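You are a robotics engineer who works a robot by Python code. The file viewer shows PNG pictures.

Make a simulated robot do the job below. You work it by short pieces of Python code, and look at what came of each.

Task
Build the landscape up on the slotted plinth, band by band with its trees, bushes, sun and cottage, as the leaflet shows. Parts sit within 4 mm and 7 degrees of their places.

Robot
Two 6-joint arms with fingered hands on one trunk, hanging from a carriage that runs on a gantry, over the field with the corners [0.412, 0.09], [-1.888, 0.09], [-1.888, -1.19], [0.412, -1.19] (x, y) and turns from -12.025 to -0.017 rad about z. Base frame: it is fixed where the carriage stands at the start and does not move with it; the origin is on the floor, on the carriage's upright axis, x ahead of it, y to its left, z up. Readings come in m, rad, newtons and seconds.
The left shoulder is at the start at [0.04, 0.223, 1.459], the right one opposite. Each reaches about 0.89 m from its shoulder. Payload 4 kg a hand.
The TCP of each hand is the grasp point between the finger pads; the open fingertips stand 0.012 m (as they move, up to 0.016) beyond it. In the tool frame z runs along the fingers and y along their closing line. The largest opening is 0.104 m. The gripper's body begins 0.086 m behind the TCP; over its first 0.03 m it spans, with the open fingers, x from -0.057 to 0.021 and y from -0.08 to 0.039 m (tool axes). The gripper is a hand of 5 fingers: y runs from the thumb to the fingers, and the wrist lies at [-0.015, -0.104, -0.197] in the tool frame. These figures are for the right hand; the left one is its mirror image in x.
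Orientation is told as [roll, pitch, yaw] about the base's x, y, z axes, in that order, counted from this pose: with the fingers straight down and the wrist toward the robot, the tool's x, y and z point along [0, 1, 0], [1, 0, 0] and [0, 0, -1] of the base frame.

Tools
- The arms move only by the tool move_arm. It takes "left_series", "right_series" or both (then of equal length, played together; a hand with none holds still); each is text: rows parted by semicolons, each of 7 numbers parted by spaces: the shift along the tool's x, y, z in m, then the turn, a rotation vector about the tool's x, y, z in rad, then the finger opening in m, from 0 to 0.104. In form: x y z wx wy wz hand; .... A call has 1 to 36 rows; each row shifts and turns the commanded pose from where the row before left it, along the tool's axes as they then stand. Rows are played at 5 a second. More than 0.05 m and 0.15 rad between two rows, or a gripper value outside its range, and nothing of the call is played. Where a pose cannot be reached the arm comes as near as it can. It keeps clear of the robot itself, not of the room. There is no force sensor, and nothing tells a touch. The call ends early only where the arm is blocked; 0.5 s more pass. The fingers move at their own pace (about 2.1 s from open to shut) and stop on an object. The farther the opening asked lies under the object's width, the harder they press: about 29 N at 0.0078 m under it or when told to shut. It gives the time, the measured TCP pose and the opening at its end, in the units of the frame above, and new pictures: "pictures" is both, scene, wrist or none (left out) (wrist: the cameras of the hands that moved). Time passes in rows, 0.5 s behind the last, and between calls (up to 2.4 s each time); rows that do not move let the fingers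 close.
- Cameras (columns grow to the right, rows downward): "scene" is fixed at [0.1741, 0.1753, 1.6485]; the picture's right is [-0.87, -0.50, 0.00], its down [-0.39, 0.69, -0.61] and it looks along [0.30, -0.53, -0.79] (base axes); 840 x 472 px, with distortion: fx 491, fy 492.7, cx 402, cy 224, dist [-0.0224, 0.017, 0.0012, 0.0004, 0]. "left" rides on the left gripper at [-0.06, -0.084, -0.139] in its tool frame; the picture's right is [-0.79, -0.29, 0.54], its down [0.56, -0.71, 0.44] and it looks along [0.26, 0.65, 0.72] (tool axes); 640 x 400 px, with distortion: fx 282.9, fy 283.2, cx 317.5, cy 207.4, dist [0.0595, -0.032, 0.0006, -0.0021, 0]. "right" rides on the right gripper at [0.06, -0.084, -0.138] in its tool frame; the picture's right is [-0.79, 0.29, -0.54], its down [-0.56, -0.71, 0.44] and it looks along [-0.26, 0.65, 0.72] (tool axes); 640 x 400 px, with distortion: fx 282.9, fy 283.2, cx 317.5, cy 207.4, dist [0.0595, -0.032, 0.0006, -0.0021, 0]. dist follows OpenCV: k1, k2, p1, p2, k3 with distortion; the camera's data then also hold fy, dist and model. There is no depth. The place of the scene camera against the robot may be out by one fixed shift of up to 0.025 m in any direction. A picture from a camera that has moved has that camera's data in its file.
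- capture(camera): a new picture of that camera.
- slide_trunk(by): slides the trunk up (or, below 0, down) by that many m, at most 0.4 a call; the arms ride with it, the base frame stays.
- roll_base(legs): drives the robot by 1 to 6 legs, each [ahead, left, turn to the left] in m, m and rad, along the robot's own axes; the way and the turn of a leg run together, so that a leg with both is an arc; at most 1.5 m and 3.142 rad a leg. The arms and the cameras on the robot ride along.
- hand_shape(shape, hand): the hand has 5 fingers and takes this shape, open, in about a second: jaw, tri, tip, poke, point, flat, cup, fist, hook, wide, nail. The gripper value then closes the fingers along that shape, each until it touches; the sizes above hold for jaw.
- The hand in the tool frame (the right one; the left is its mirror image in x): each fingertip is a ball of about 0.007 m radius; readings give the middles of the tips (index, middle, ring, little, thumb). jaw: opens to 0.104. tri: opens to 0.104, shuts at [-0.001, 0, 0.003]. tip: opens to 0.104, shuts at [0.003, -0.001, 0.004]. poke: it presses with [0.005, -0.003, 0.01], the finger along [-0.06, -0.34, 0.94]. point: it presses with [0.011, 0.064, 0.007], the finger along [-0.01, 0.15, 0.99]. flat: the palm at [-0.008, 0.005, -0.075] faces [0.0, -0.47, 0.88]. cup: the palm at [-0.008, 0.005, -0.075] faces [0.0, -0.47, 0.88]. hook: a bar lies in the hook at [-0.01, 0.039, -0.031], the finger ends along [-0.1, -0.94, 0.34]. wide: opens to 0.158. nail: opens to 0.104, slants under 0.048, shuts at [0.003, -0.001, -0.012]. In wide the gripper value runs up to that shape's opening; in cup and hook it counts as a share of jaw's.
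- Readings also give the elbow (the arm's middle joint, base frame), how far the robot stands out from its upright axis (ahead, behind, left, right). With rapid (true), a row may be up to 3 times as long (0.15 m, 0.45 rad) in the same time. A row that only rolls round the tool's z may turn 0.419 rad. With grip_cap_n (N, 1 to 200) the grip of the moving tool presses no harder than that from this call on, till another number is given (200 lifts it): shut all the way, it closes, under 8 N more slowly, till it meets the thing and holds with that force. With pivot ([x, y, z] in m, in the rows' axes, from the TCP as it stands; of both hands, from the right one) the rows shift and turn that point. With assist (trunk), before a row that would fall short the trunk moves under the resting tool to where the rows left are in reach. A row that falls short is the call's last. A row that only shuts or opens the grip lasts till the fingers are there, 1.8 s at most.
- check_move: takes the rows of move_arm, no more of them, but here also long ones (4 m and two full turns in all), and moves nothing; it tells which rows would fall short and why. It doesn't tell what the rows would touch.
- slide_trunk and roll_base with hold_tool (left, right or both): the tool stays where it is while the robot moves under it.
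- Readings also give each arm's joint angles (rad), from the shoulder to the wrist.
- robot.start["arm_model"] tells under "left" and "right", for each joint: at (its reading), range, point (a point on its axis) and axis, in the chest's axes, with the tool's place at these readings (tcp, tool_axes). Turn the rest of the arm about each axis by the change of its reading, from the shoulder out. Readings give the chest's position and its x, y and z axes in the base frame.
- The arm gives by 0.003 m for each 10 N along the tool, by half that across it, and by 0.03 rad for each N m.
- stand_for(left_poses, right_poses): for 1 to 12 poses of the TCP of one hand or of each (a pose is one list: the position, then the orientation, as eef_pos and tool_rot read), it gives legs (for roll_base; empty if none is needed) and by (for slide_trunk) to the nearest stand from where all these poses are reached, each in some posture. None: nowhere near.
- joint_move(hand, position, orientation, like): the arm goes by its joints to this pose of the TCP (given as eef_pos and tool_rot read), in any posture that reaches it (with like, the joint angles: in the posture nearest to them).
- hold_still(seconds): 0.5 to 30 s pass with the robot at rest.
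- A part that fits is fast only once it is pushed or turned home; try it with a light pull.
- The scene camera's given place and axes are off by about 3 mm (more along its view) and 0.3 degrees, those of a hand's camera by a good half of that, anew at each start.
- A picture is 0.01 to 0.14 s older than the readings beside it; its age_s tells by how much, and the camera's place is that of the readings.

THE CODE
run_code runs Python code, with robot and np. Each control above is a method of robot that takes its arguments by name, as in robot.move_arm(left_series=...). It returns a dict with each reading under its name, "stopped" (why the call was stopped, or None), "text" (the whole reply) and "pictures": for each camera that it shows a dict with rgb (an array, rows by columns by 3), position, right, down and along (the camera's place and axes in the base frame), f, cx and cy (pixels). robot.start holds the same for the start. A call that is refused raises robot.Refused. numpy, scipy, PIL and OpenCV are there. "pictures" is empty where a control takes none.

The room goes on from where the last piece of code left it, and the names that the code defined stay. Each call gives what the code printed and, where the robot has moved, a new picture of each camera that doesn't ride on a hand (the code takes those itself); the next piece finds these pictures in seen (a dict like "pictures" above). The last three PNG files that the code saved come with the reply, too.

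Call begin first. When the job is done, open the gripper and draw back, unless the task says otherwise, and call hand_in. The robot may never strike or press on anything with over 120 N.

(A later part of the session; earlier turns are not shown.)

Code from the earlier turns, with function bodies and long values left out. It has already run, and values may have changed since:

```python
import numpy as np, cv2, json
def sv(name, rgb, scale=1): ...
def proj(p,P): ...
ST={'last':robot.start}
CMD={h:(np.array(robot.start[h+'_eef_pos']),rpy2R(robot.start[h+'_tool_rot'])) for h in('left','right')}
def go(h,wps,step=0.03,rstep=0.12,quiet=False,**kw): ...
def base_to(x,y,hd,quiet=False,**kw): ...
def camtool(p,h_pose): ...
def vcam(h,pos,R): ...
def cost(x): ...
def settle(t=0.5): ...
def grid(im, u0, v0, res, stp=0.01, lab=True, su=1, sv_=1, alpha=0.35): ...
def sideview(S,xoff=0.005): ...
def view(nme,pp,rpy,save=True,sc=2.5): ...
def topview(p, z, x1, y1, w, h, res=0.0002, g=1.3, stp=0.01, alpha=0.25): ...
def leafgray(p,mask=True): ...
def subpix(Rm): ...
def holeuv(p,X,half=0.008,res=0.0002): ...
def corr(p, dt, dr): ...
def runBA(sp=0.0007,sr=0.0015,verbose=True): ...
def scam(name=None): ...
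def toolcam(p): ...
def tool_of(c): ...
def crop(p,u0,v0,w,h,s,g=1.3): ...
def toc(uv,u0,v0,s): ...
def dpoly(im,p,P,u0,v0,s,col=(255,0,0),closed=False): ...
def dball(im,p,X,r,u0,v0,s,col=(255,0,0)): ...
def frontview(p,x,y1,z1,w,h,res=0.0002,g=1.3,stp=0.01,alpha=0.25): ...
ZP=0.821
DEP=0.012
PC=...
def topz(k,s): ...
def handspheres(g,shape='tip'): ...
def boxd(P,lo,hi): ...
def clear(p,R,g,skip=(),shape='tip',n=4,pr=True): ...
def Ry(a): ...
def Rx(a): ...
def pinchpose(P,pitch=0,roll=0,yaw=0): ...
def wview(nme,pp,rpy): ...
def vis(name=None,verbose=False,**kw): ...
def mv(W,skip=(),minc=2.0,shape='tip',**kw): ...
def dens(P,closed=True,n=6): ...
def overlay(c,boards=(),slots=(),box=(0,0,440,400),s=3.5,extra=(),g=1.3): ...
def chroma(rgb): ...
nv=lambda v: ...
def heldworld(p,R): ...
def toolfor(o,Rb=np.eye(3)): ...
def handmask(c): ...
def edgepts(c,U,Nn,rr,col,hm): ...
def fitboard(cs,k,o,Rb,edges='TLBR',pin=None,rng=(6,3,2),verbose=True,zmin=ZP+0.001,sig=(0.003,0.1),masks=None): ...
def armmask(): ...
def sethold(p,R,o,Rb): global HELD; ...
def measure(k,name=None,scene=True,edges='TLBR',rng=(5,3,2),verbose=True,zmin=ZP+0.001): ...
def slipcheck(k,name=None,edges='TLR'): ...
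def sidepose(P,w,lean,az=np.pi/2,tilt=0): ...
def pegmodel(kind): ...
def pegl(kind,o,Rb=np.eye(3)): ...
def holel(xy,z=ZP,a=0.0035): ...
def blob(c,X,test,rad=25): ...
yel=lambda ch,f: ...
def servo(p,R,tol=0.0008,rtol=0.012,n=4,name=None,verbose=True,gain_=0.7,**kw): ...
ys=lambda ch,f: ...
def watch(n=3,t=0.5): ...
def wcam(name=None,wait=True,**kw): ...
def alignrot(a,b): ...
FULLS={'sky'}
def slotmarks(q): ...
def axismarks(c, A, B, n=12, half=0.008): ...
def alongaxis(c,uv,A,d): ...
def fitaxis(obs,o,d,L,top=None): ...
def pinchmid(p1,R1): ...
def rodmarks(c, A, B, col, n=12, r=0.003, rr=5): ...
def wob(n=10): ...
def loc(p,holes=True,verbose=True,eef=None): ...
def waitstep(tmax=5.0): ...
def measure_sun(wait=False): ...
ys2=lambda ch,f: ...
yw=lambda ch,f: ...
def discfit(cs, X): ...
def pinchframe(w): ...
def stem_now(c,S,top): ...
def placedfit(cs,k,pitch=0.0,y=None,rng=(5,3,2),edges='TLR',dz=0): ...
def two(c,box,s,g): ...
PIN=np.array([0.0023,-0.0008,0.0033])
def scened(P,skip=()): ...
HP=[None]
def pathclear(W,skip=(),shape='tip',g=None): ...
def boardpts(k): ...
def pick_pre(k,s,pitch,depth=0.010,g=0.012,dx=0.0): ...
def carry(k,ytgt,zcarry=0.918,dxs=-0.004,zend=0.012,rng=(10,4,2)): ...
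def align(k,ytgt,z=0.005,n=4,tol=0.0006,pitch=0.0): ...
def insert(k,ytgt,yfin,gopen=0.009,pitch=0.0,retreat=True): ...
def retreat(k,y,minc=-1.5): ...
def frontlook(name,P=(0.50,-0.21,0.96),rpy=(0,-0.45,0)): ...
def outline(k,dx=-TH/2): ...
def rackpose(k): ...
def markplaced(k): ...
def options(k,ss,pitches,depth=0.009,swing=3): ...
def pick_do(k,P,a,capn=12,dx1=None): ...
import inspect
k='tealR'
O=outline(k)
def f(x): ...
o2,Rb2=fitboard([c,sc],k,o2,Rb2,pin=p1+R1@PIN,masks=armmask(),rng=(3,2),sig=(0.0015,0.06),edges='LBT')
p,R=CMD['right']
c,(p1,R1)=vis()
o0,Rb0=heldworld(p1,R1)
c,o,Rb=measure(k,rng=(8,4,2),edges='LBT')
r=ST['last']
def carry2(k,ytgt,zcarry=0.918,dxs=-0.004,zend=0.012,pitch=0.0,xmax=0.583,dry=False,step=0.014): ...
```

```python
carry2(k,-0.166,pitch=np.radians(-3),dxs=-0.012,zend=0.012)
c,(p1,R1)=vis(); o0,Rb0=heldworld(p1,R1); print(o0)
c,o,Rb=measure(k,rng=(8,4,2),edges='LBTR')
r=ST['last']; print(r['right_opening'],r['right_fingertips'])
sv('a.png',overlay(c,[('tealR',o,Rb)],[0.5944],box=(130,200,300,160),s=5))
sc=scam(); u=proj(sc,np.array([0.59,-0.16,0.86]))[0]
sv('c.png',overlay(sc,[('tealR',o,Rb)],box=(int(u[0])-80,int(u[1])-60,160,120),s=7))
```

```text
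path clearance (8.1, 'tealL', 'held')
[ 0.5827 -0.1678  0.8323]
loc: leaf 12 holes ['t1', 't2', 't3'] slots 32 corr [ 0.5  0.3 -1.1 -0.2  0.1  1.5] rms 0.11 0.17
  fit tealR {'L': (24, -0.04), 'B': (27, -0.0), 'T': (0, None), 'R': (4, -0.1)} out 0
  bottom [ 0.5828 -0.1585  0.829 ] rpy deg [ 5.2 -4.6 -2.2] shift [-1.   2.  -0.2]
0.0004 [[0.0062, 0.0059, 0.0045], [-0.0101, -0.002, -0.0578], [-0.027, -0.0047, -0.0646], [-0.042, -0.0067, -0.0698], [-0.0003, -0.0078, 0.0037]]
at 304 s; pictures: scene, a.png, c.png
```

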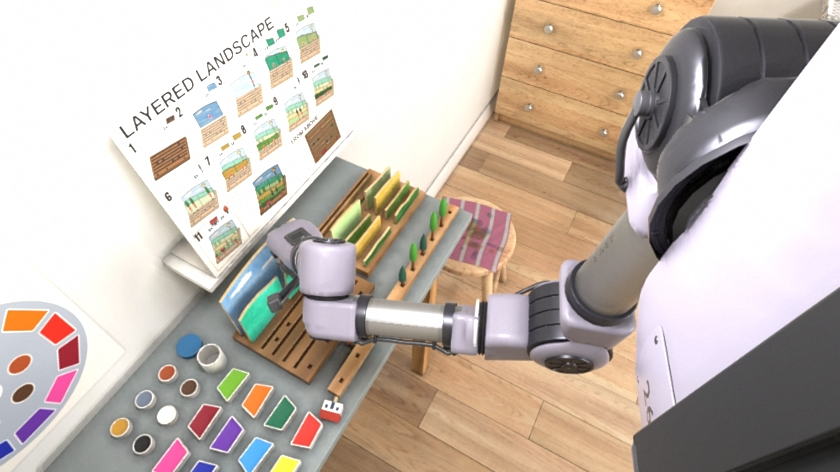

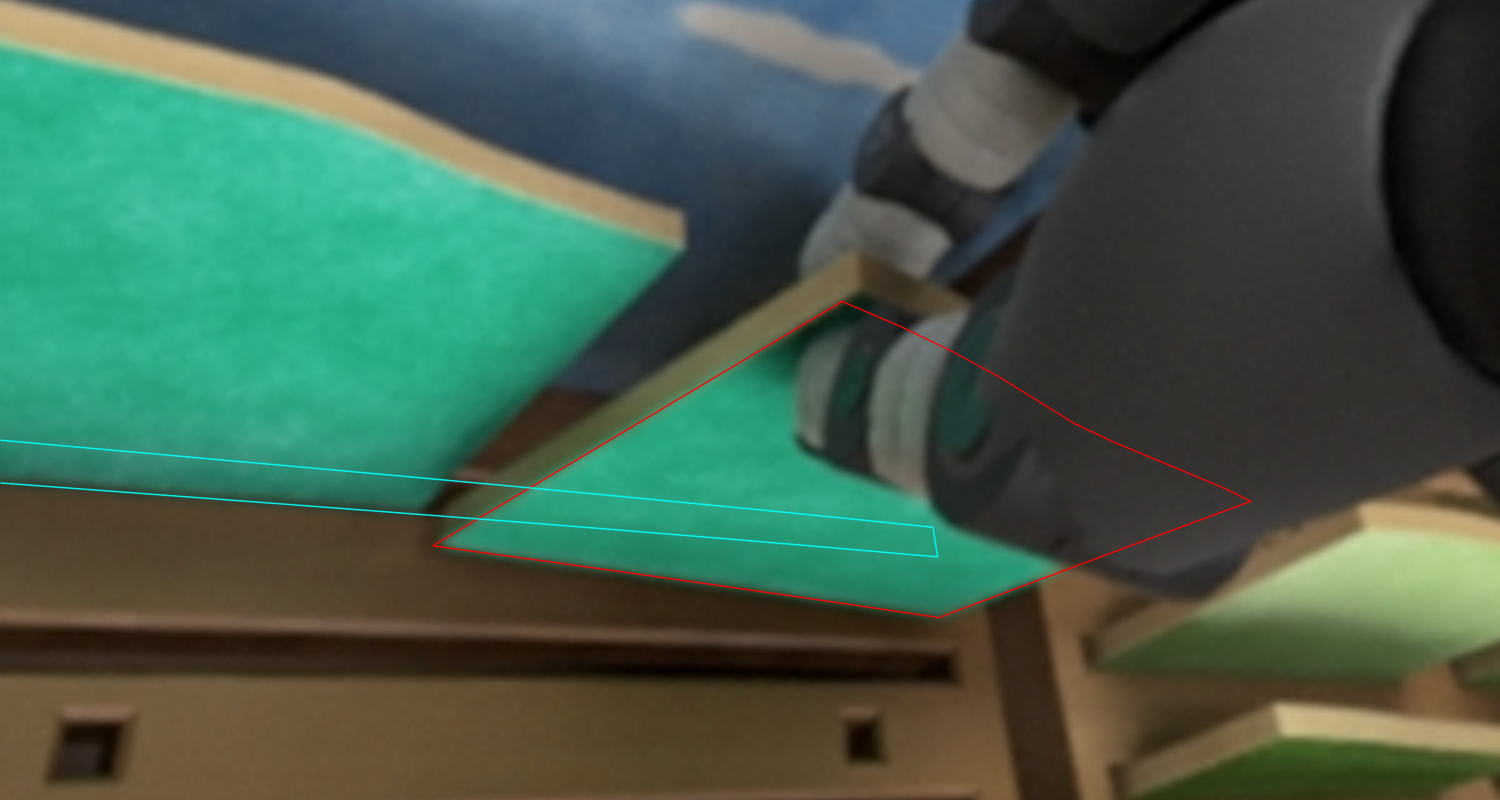

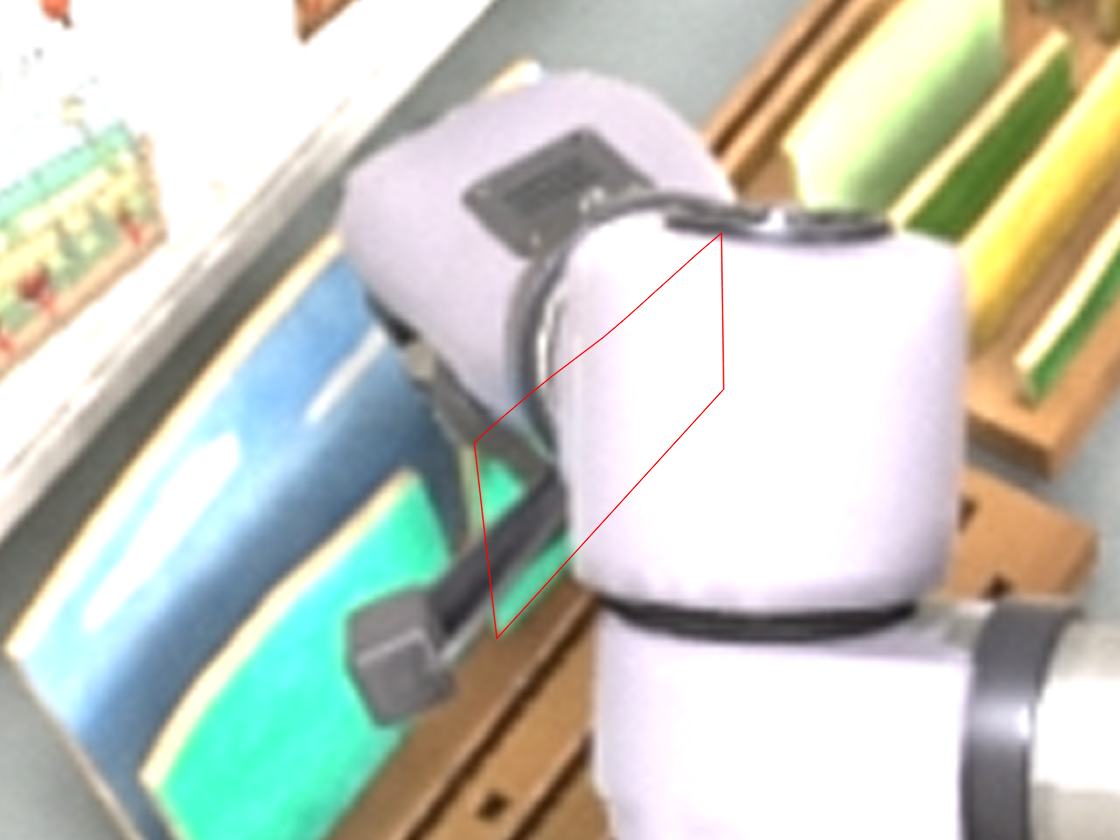

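```python
src=inspect.getsource(fitboard)
src=src.replace("sig=(0.003,0.1),masks=None):","sig=(0.003,0.1),masks=None,pts2=()):")
src=src.replace("x[1:3]/sig[0],x[3:]/sig[1]]","x[1:3]/sig[0],x[3:]/sig[1],ext(x)]")
src=src.replace("    x=np.zeros(6)\n","    x=np.zeros(6)\n    def ext(x):\n        o1,R1=pose(x); return np.concatenate([np.zeros(0)]+[np.tile((proj(c_,o1+R1@O[i_])[0]-uv)/0.7,4) for c_,i_,uv in pts2])\n")
import linecache
def defsrc(src,name):
    fn='<%s_%d>'%(name,len(linecache.cache)); linecache.cache[fn]=(len(src),None,src.splitlines(True),fn); exec(compile(src,fn,'exec'),globals())
defsrc(src,'fitboard')
o2,Rb2=fitboard([c,sc],k,o,Rb,pin=p1+R1@PIN,masks=armmask(),rng=(3,2,2),sig=(0.0015,0.06),edges='LBR',pts2=[(c,0,np.array([302.4,259.0]))])
print('corners',o2+O[[0,10,11,12]]@Rb2.T,'pinch in board',Rb2.T@(pinchmid(p1,R1)-o2))
sv('a.png',overlay(c,[('tealR',o2,Rb2)],[0.5944],box=(200,230,180,110),s=8))
sv('c.png',overlay(sc,[('tealR',o2,Rb2)],box=(int(u[0])-40,int(u[1])-20,80,70),s=12))
```

```text
fit tealR {'L': (24, -0.09), 'B': (27, -0.0), 'R': (3, -0.13)} out 0
  bottom [ 0.5817 -0.1568  0.8318] rpy deg [ 6.2 -4.2 -1.8] shift [-0.4  0.4  3.4]
corners [[ 0.5733 -0.1172  0.93  ]
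 [ 0.5725 -0.2138  0.899 ]
 [ 0.5781 -0.2061  0.8263]
 [ 0.5804 -0.1073  0.837 ]] pinch in board [0.0016 0.0384 0.0806]
at 304 s; pictures: a.png, c.png
```

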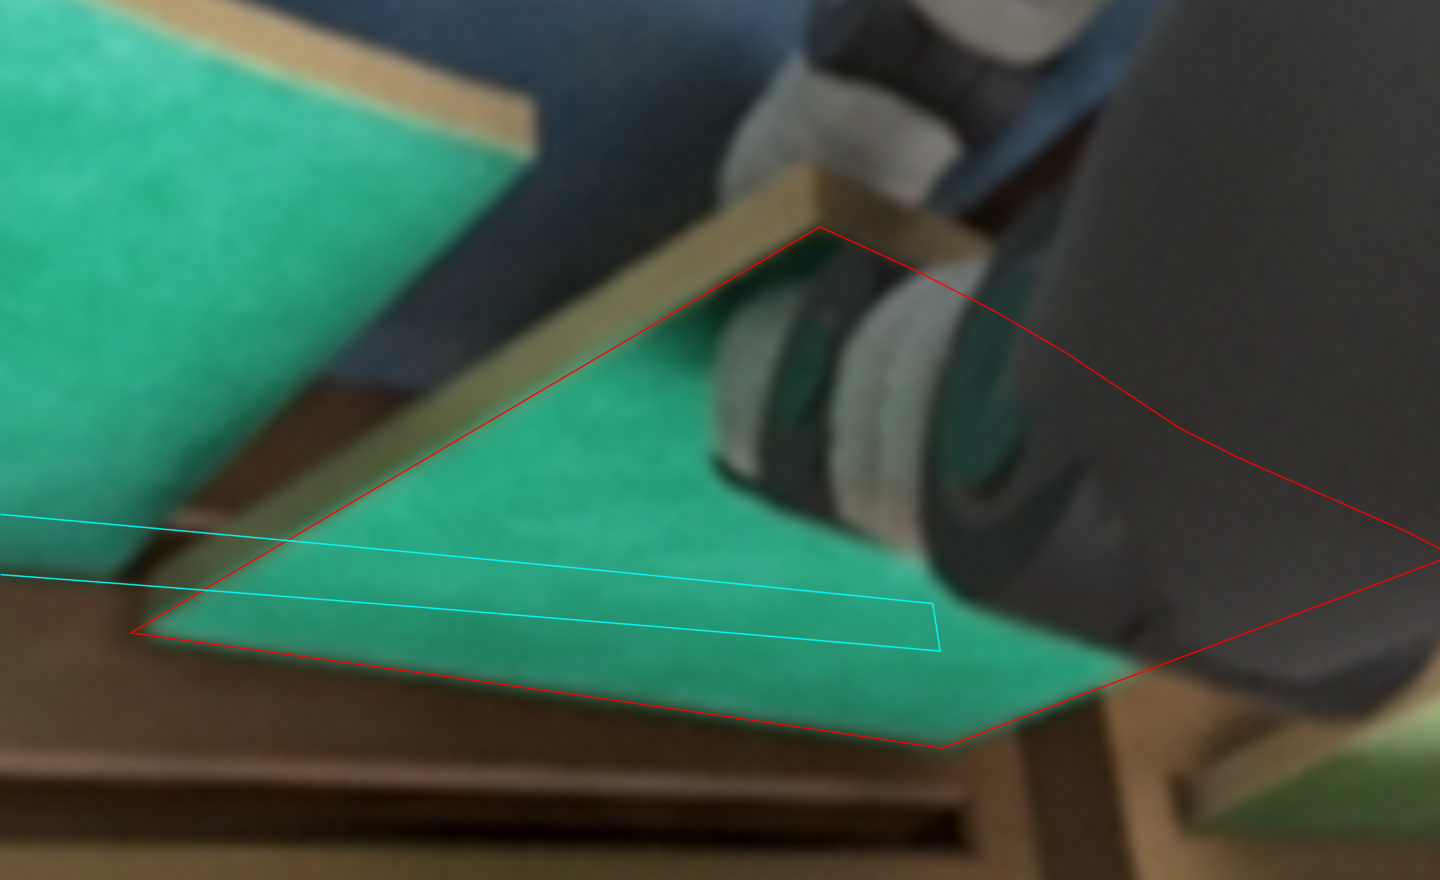

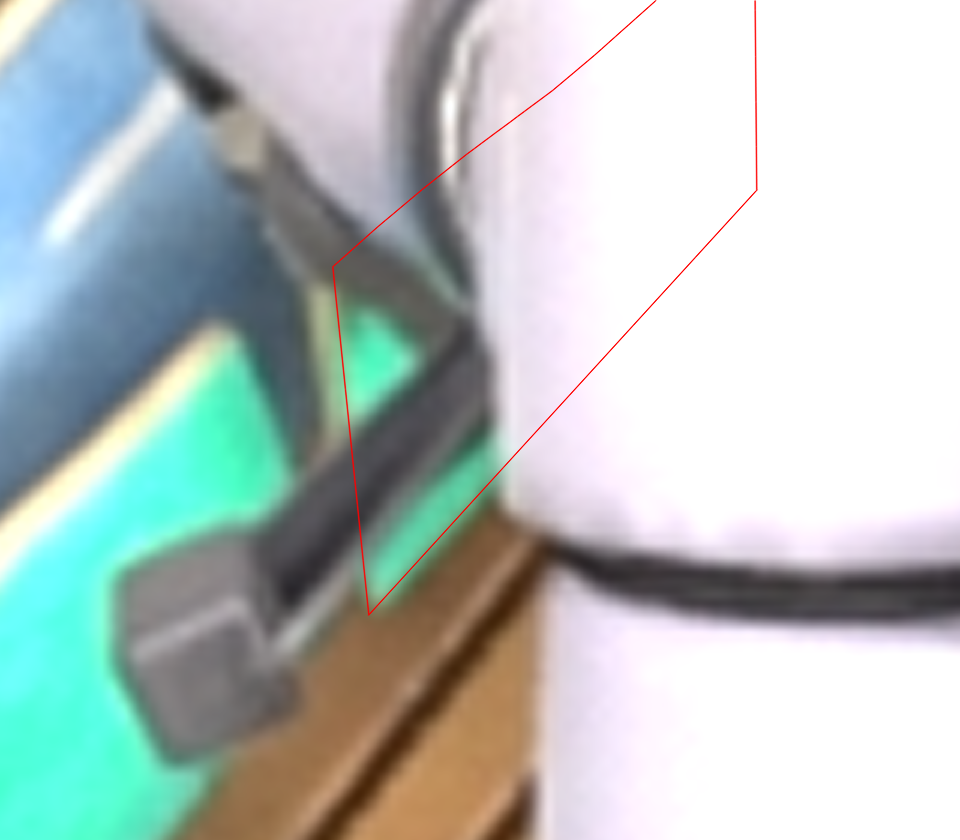

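```python
pm=pinchmid(p1,R1); print(Rb.T@(pm-o), c['position'])
PB=np.array([0.0,0.040,0.0835])
def fitpin(c,p1,R1,Rb0,PB,rng=(6,3,2),edges='LBR',sig=(0.0007,0.08),pts2=(),verbose=True,zmin=ZP+0.001):
    pm=pinchmid(p1,R1); o0=pm-Rb0@PB
    return fitboard([c],k,o0,Rb0,pin=pm,rng=rng,sig=sig,edges=edges,pts2=pts2,verbose=verbose,zmin=zmin)
o3,Rb3=fitpin(c,p1,R1,Rb2,PB); print(Rb3.T@(pm-o3),'TL px',proj(c,o3+Rb3@O[0]))
print('corners',o3+O[[0,10,11,12]]@Rb3.T)
o4,Rb4=fitpin(c,p1,R1,Rb2,PB,pts2=[(c,0,np.array([302.4,259.0]))]); print(Rb4.T@(pm-o4),'TL px',proj(c,o4+Rb4@O[0]))
print('corners',o4+O[[0,10,11,12]]@Rb4.T)
sv('a.png',overlay(c,[('tealR',o3,Rb3)],[0.5944],box=(200,230,180,110),s=8))
```

```text
[0.0012 0.0389 0.084 ] [ 0.4999 -0.0326  1.0373]
  fit tealR {'L': (24, -0.03), 'B': (27, 0.01), 'R': (3, -0.17)} out 0
  bottom [ 0.5828 -0.1583  0.8291] rpy deg [ 5.6 -4.3 -2.1] shift [-0.8  0.7 -0.1]
[0.0008 0.0394 0.0836] TL px [[299.3286 258.9379]]
corners [[ 0.5744 -0.1177  0.9269]
 [ 0.5732 -0.2146  0.8968]
 [ 0.5789 -0.2077  0.8241]
 [ 0.5817 -0.1088  0.8338]]
  fit tealR {'L': (24, -0.1), 'B': (27, 0.02), 'R': (3, -0.4)} out 0
  bottom [ 0.5825 -0.1576  0.8299] rpy deg [ 6.4 -3.9 -1.8] shift [-0.6  0.2  1.2]
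[0.0006 0.0398 0.0823] TL px [[301.8638 257.8471]]
corners [[ 0.5745 -0.1185  0.9283]
 [ 0.5736 -0.215   0.8968]
 [ 0.5788 -0.2069  0.8242]
 [ 0.5812 -0.1082  0.8353]]
at 304 s; pictures: a.png
```

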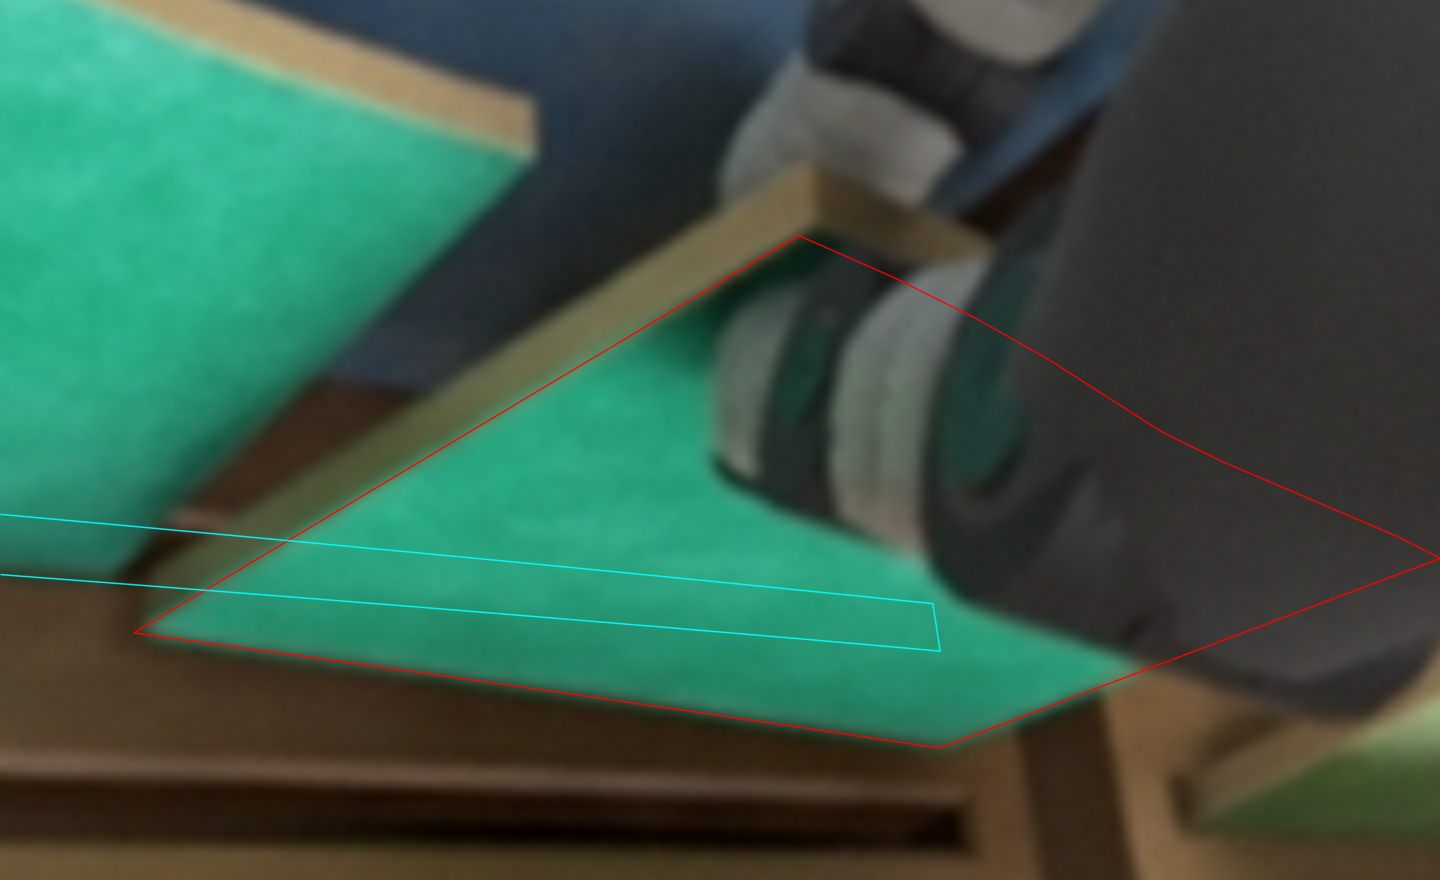

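```python
PB=np.array([0.0,0.0397,0.083])
def mpin(name=None,rng=(7,3,2),edges='LBR',zmin=ZP+0.001,verbose=True):
    c,(p1,R1)=vis(name); o0,Rb0=heldworld(p1,R1); o,Rb=fitpin(c,p1,R1,Rb0,PB,rng=rng,edges=edges,zmin=zmin,verbose=verbose)
    sethold(p1,R1,o,Rb); lag=p1-CMD['right'][0]; CMD['right']=(p1,R1); Oo=outline(k,0)
    print('  BL',o+Rb@Oo[12],'BR',o+Rb@Oo[11],'lag',np.round(lag*1000,1),'thumb',ST['last']['right_fingertips'][4]); return c,o,Rb
sethold(p1,R1,(o3+o4)/2,Rb4); CMD['right']=(p1,R1)
Rt=Ry(np.radians(-3))@Rx(np.radians(3))
W=[toolfor([0.583,-0.1655,ZP+0.009],Rt),toolfor([0.5944,-0.1655,ZP+0.008],Rt)+(None,3)]
print(pathclear(W[:1]),pathclear(W))
mv(W,minc=0.5,skip=['plinth'],step=0.006,quiet=True)
c,o,Rb=mpin()
sv('a.png',overlay(c,[('tealR',o,Rb)],[0.5944],box=(190,225,190,115),s=8))
```

```text
(2.1, 'plinth', 'held') (1.8, 'tealL', 'held')
path clearance (1.8, 'tealL', 'held')
  fit tealR {'L': (24, -0.05), 'B': (25, -0.01), 'R': (4, -0.17)} out 0
  bottom [ 0.5945 -0.1647  0.8299] rpy deg [ 2.2 -3.6 -0.6] shift [-0.9  1.2 -0.1]
  BL [ 0.5949 -0.1151  0.8319] BR [ 0.5941 -0.2144  0.828 ] lag [0.  0.3 0.8] thumb [-0.0003, -0.0078, 0.0037]
at 305 s; pictures: scene, a.png
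```

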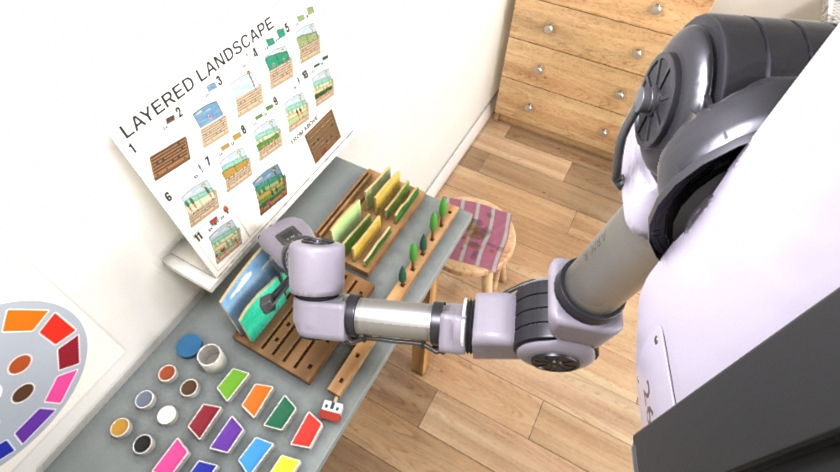

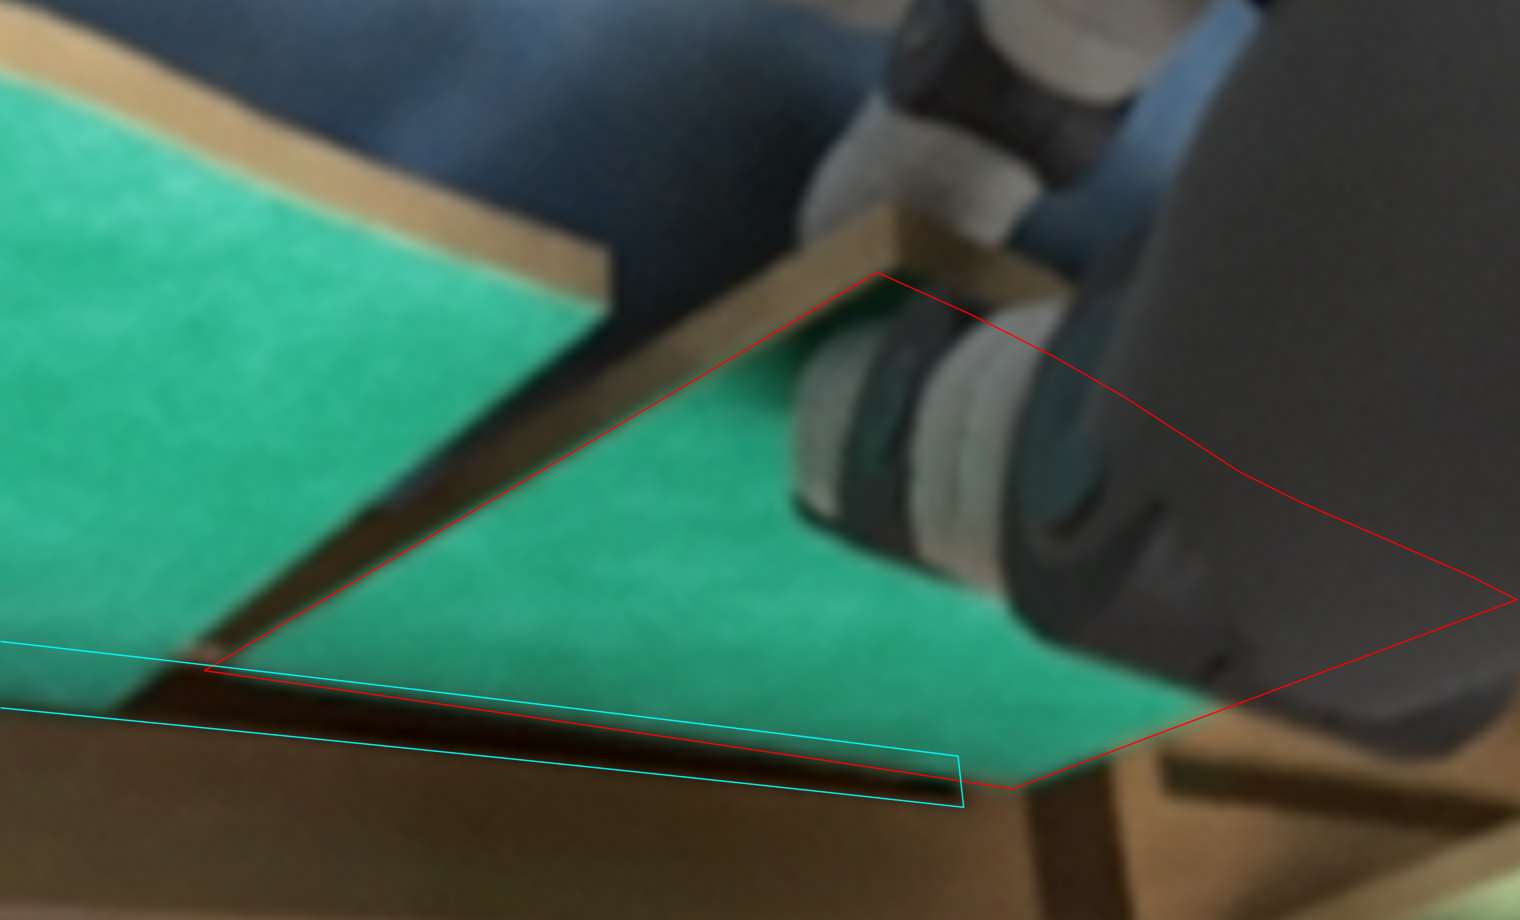

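```python
Rt=Ry(np.radians(-3))@Rx(np.radians(2.2))
go('right',[toolfor([0.5944,-0.1617,ZP+0.0055],Rt)+(None,2),toolfor([0.5944,-0.1617,ZP-0.004],Rt)+(None,3)],quiet=True)
c,o,Rb=mpin(edges='LR',zmin=ZP+0.003)
sv('a.png',overlay(c,[('tealR',o,Rb)],[0.5944],box=(190,225,190,115),s=8))
```

```text
fit tealR {'L': (22, -0.07), 'R': (1, 0.0)} out 1
  bottom [ 0.5956 -0.1625  0.8163] rpy deg [ 2.3 -3.4 -0.1] shift [0.1 0.1 0. ]
  BL [ 0.5956 -0.1128  0.8183] BR [ 0.5957 -0.2121  0.8143] lag [-0.4  0.1 -0.7] thumb [-0.0003, -0.0078, 0.0037]
at 307 s; pictures: scene, a.png
```

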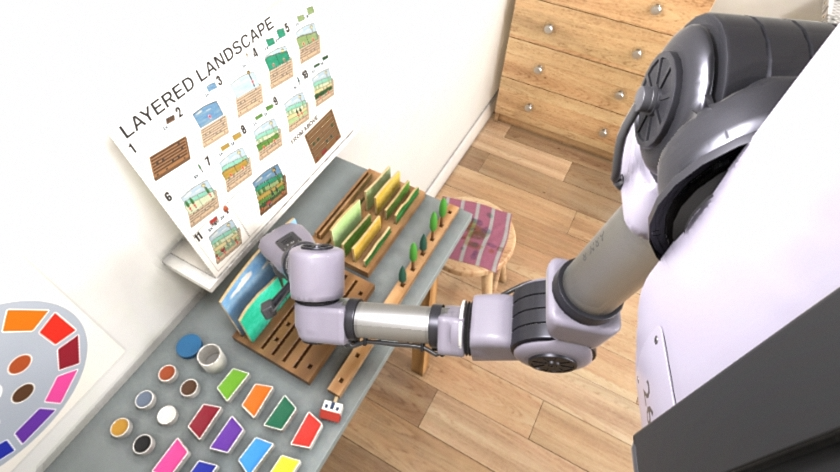

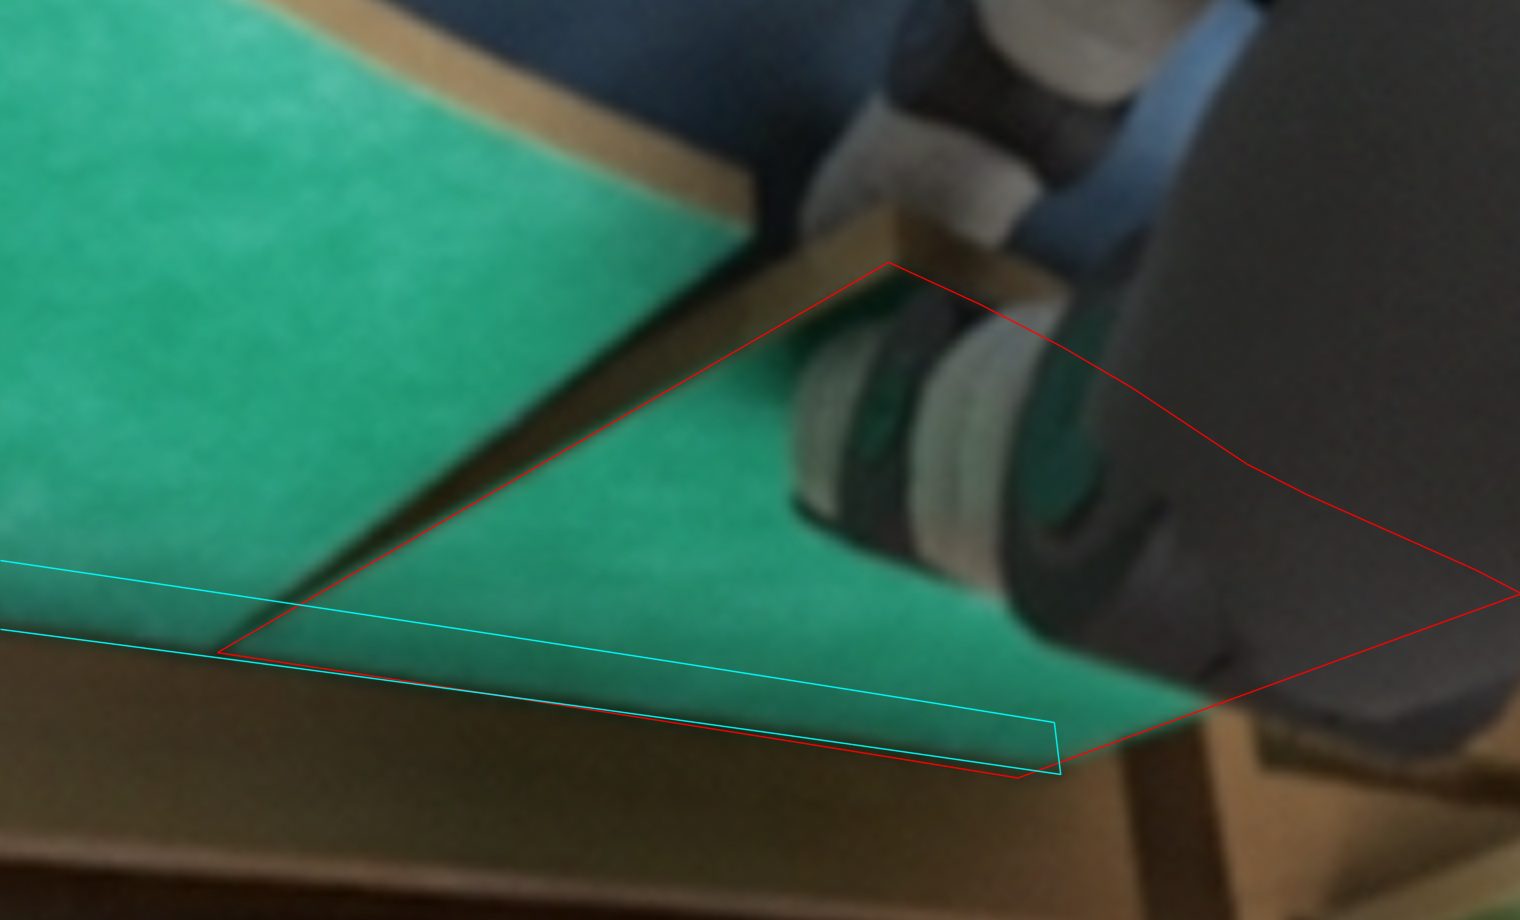

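```python
o[0]=0.5947; sethold(*CMD['right'],o,Rb)
Rt=Ry(np.radians(-2.8))
go('right',[toolfor([0.5947,-0.1622,ZP-0.008],Rt@Rx(np.radians(1.0)))+(None,2),toolfor([0.5947,-0.1622,ZP-DEP-0.0005],Rt)+(None,3)],quiet=True)
c,o,Rb=mpin(edges='LR',zmin=ZP+0.003)
print(clear(*CMD['right'],0.008,skip=[k]))
sv('a.png',overlay(c,[('tealR',o,Rb)],[0.5944],box=(190,225,190,115),s=8))
```

```text
fit tealR {'L': (18, -0.04), 'R': (0, None)} out 0
  bottom [ 0.5945 -0.1621  0.8095] rpy deg [ 0.3 -2.6 -1. ] shift [0.1 0.1 0. ]
  BL [ 0.5954 -0.1124  0.8098] BR [ 0.5936 -0.2118  0.8093] lag [-0.1 -0.3  1.3] thumb [-0.0003, -0.0078, 0.0037]
[(0.6, 'sky', 'index1'), (7.0, 'tealL', 'index0'), (15.0, 'sun', 'ring1'), (27.4, 'leaflet', 'index2')]
[(0.6, 'sky', 'index1'), (7.0, 'tealL', 'index0'), (15.0, 'sun', 'ring1'), (27.4, 'leaflet', 'index2'), (27.6, 'ledge', 'index1'), (62.3, 'plinth', 'thumb0'), (80.3, 'table', 'thumb0'), (91.7, 'lgL', 'little1'), (114.9, 'grnL', 'little1'), (119.9, 'yelR', 'little1'), (127.7, 'rack', 'thumb0'), (146.8, 'dgR', 'little0'), (157.2, 'strip', 'thumb0'), (175.6, 'd2', 'little0'), (193.8, 't3', 'little0'), (207.3, 'lgR', 'little1'), (211.4, 'yelL', 'little1'), (225.6, 'grnR', 'little1'), (228.9, 'd1', 'little0'), (233.9, 'dgL', 'little1'), (256.2, 't2', 'little0'), (291.1, 't1', 'little0')]
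at 309 s; pictures: scene, a.png
```

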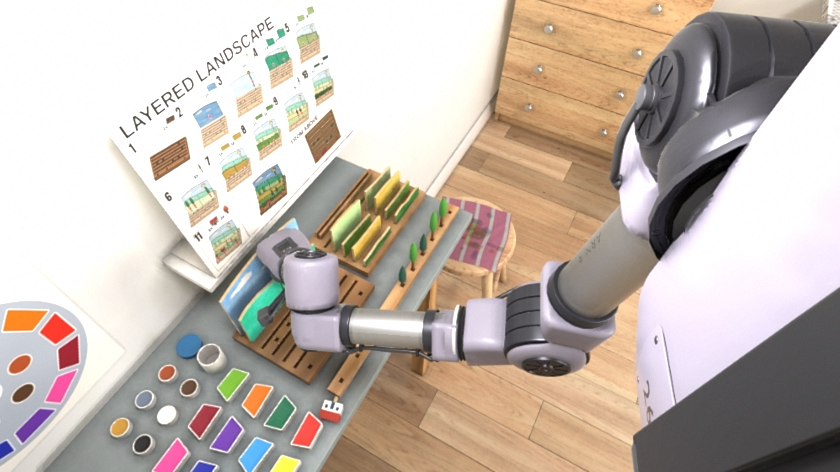

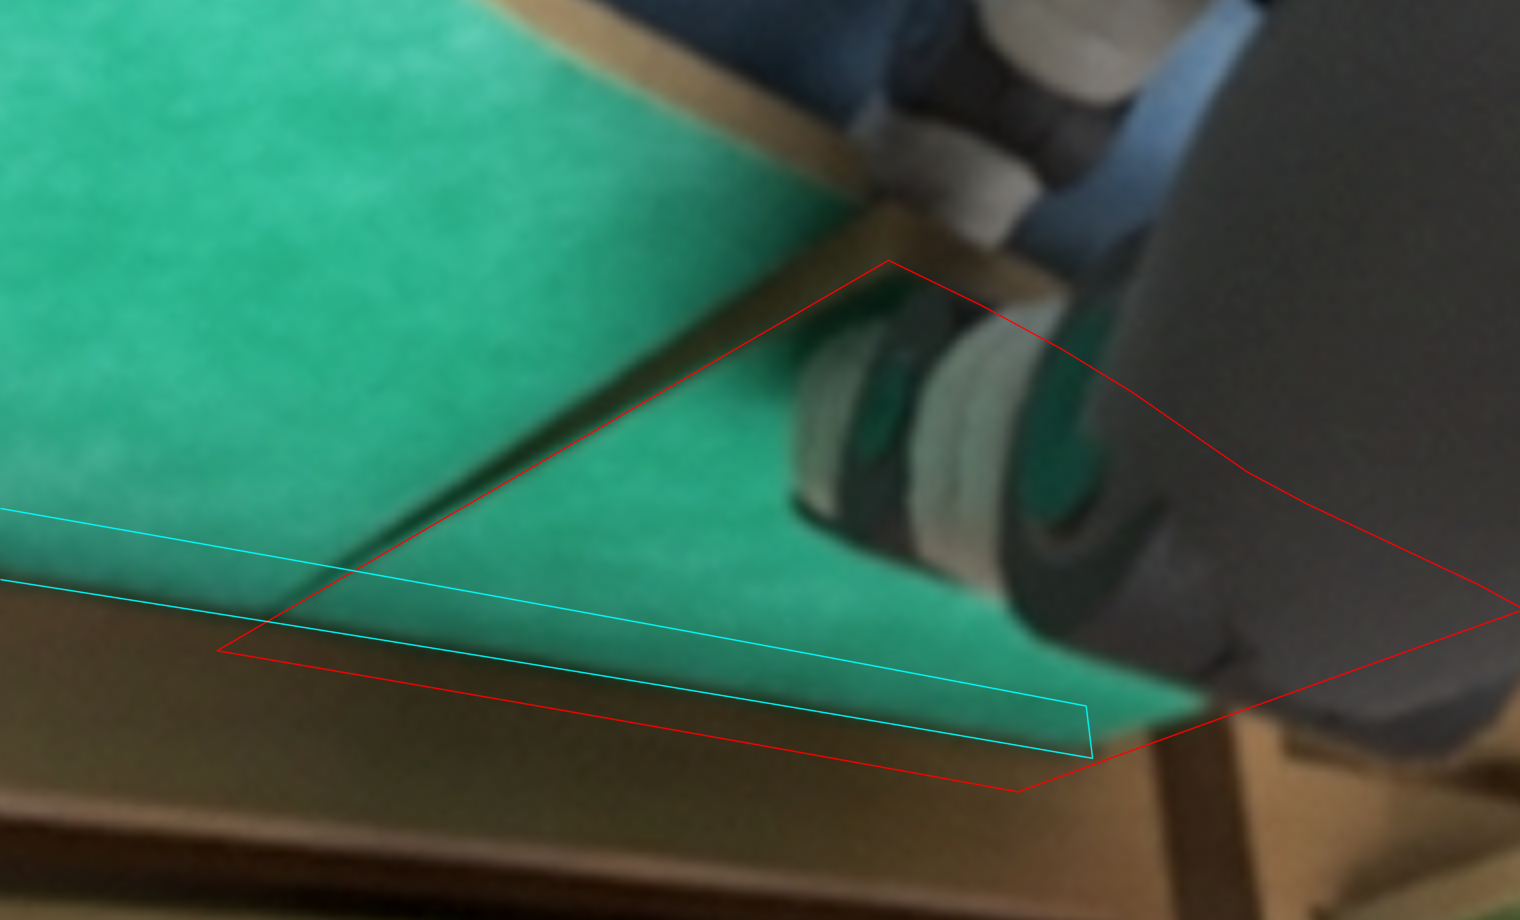

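```python
go('right',[(None,None,0.008,4)],quiet=True); HP[0]=None; PC[k]['pos']=np.array([0.5944,-0.1622]); markplaced(k); PC[k]['lean']=-0.045
FULLS.add('teal') if isinstance(FULLS,set) else FULLS.append('teal')
c,(p1,R1)=vis(); CMD['right']=(p1,R1); print(pinchmid(p1,R1), ST['last']['right_fingertips'])
mv([(p1+[0,0,0.014],None,None,4),(p1+[-0.003,0,0.023],None,None,2),(p1+[-0.05,0,0.05],None)],skip=[k],minc=-1,step=0.015,quiet=True)
c=wcam(k+'_in',verbose=True)
res_={}
for kk,yy,pt in (('tealR',-0.1622,-0.03),('tealL',-0.0619,0),('sky',-0.1125,0.055)):
    res_[kk]=placedfit([c,scam()],kk,pt,y=yy)
sv('in.png',overlay(c,[(kk,*v) for kk,v in res_.items()],box=(0,50,440,330),s=3.3))
```

```text
[ 0.5921 -0.1232  0.893 ] [[0.0056, 0.0111, 0.0046], [-0.0107, -0.004, -0.048], [-0.0254, -0.0068, -0.0557], [-0.042, -0.01, -0.062], [0.0005, -0.0111, 0.0031]]
path clearance (0.9, 'sky', 'index1')
loc: leaf 24 holes ['t1', 't2', 't3', 'd1', 'd2'] slots 52 corr [ 0.3  0.3 -0.5  1.2  0.2  1.5] rms 0.13 0.13
  fit tealR {'T': (11, -0.03), 'L': (21, 0.01), 'R': (0, None)} out 0
  bottom [ 0.5946 -0.1623  0.809 ] rpy deg [-0.4 -1.7  0.4] shift [-0.  -0.1 -0. ]
  fit tealL {'T': (21, -0.2), 'L': (24, -0.03), 'R': (23, -0.03)} out 6
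  fit tealL {'T': (22, 0.54), 'L': (24, -0.21), 'R': (0, None)} out 0
  bottom [ 0.5973 -0.0616  0.8085] rpy deg [ 0.1 -1.  -0.6] shift [ 2.7  0.3 -0.5]
  fit sky {'T': (19, -0.04), 'L': (13, -0.06), 'R': (0, None)} out 7
  fit sky {'T': (16, -0.15), 'L': (17, 0.25), 'R': (0, None)} out 8
  bottom [ 0.6172 -0.1095  0.8078] rpy deg [1.9 4.4 2.6] shift [-0.6  2.8 -1.2]
at 314 s; pictures: scene, in.png
```

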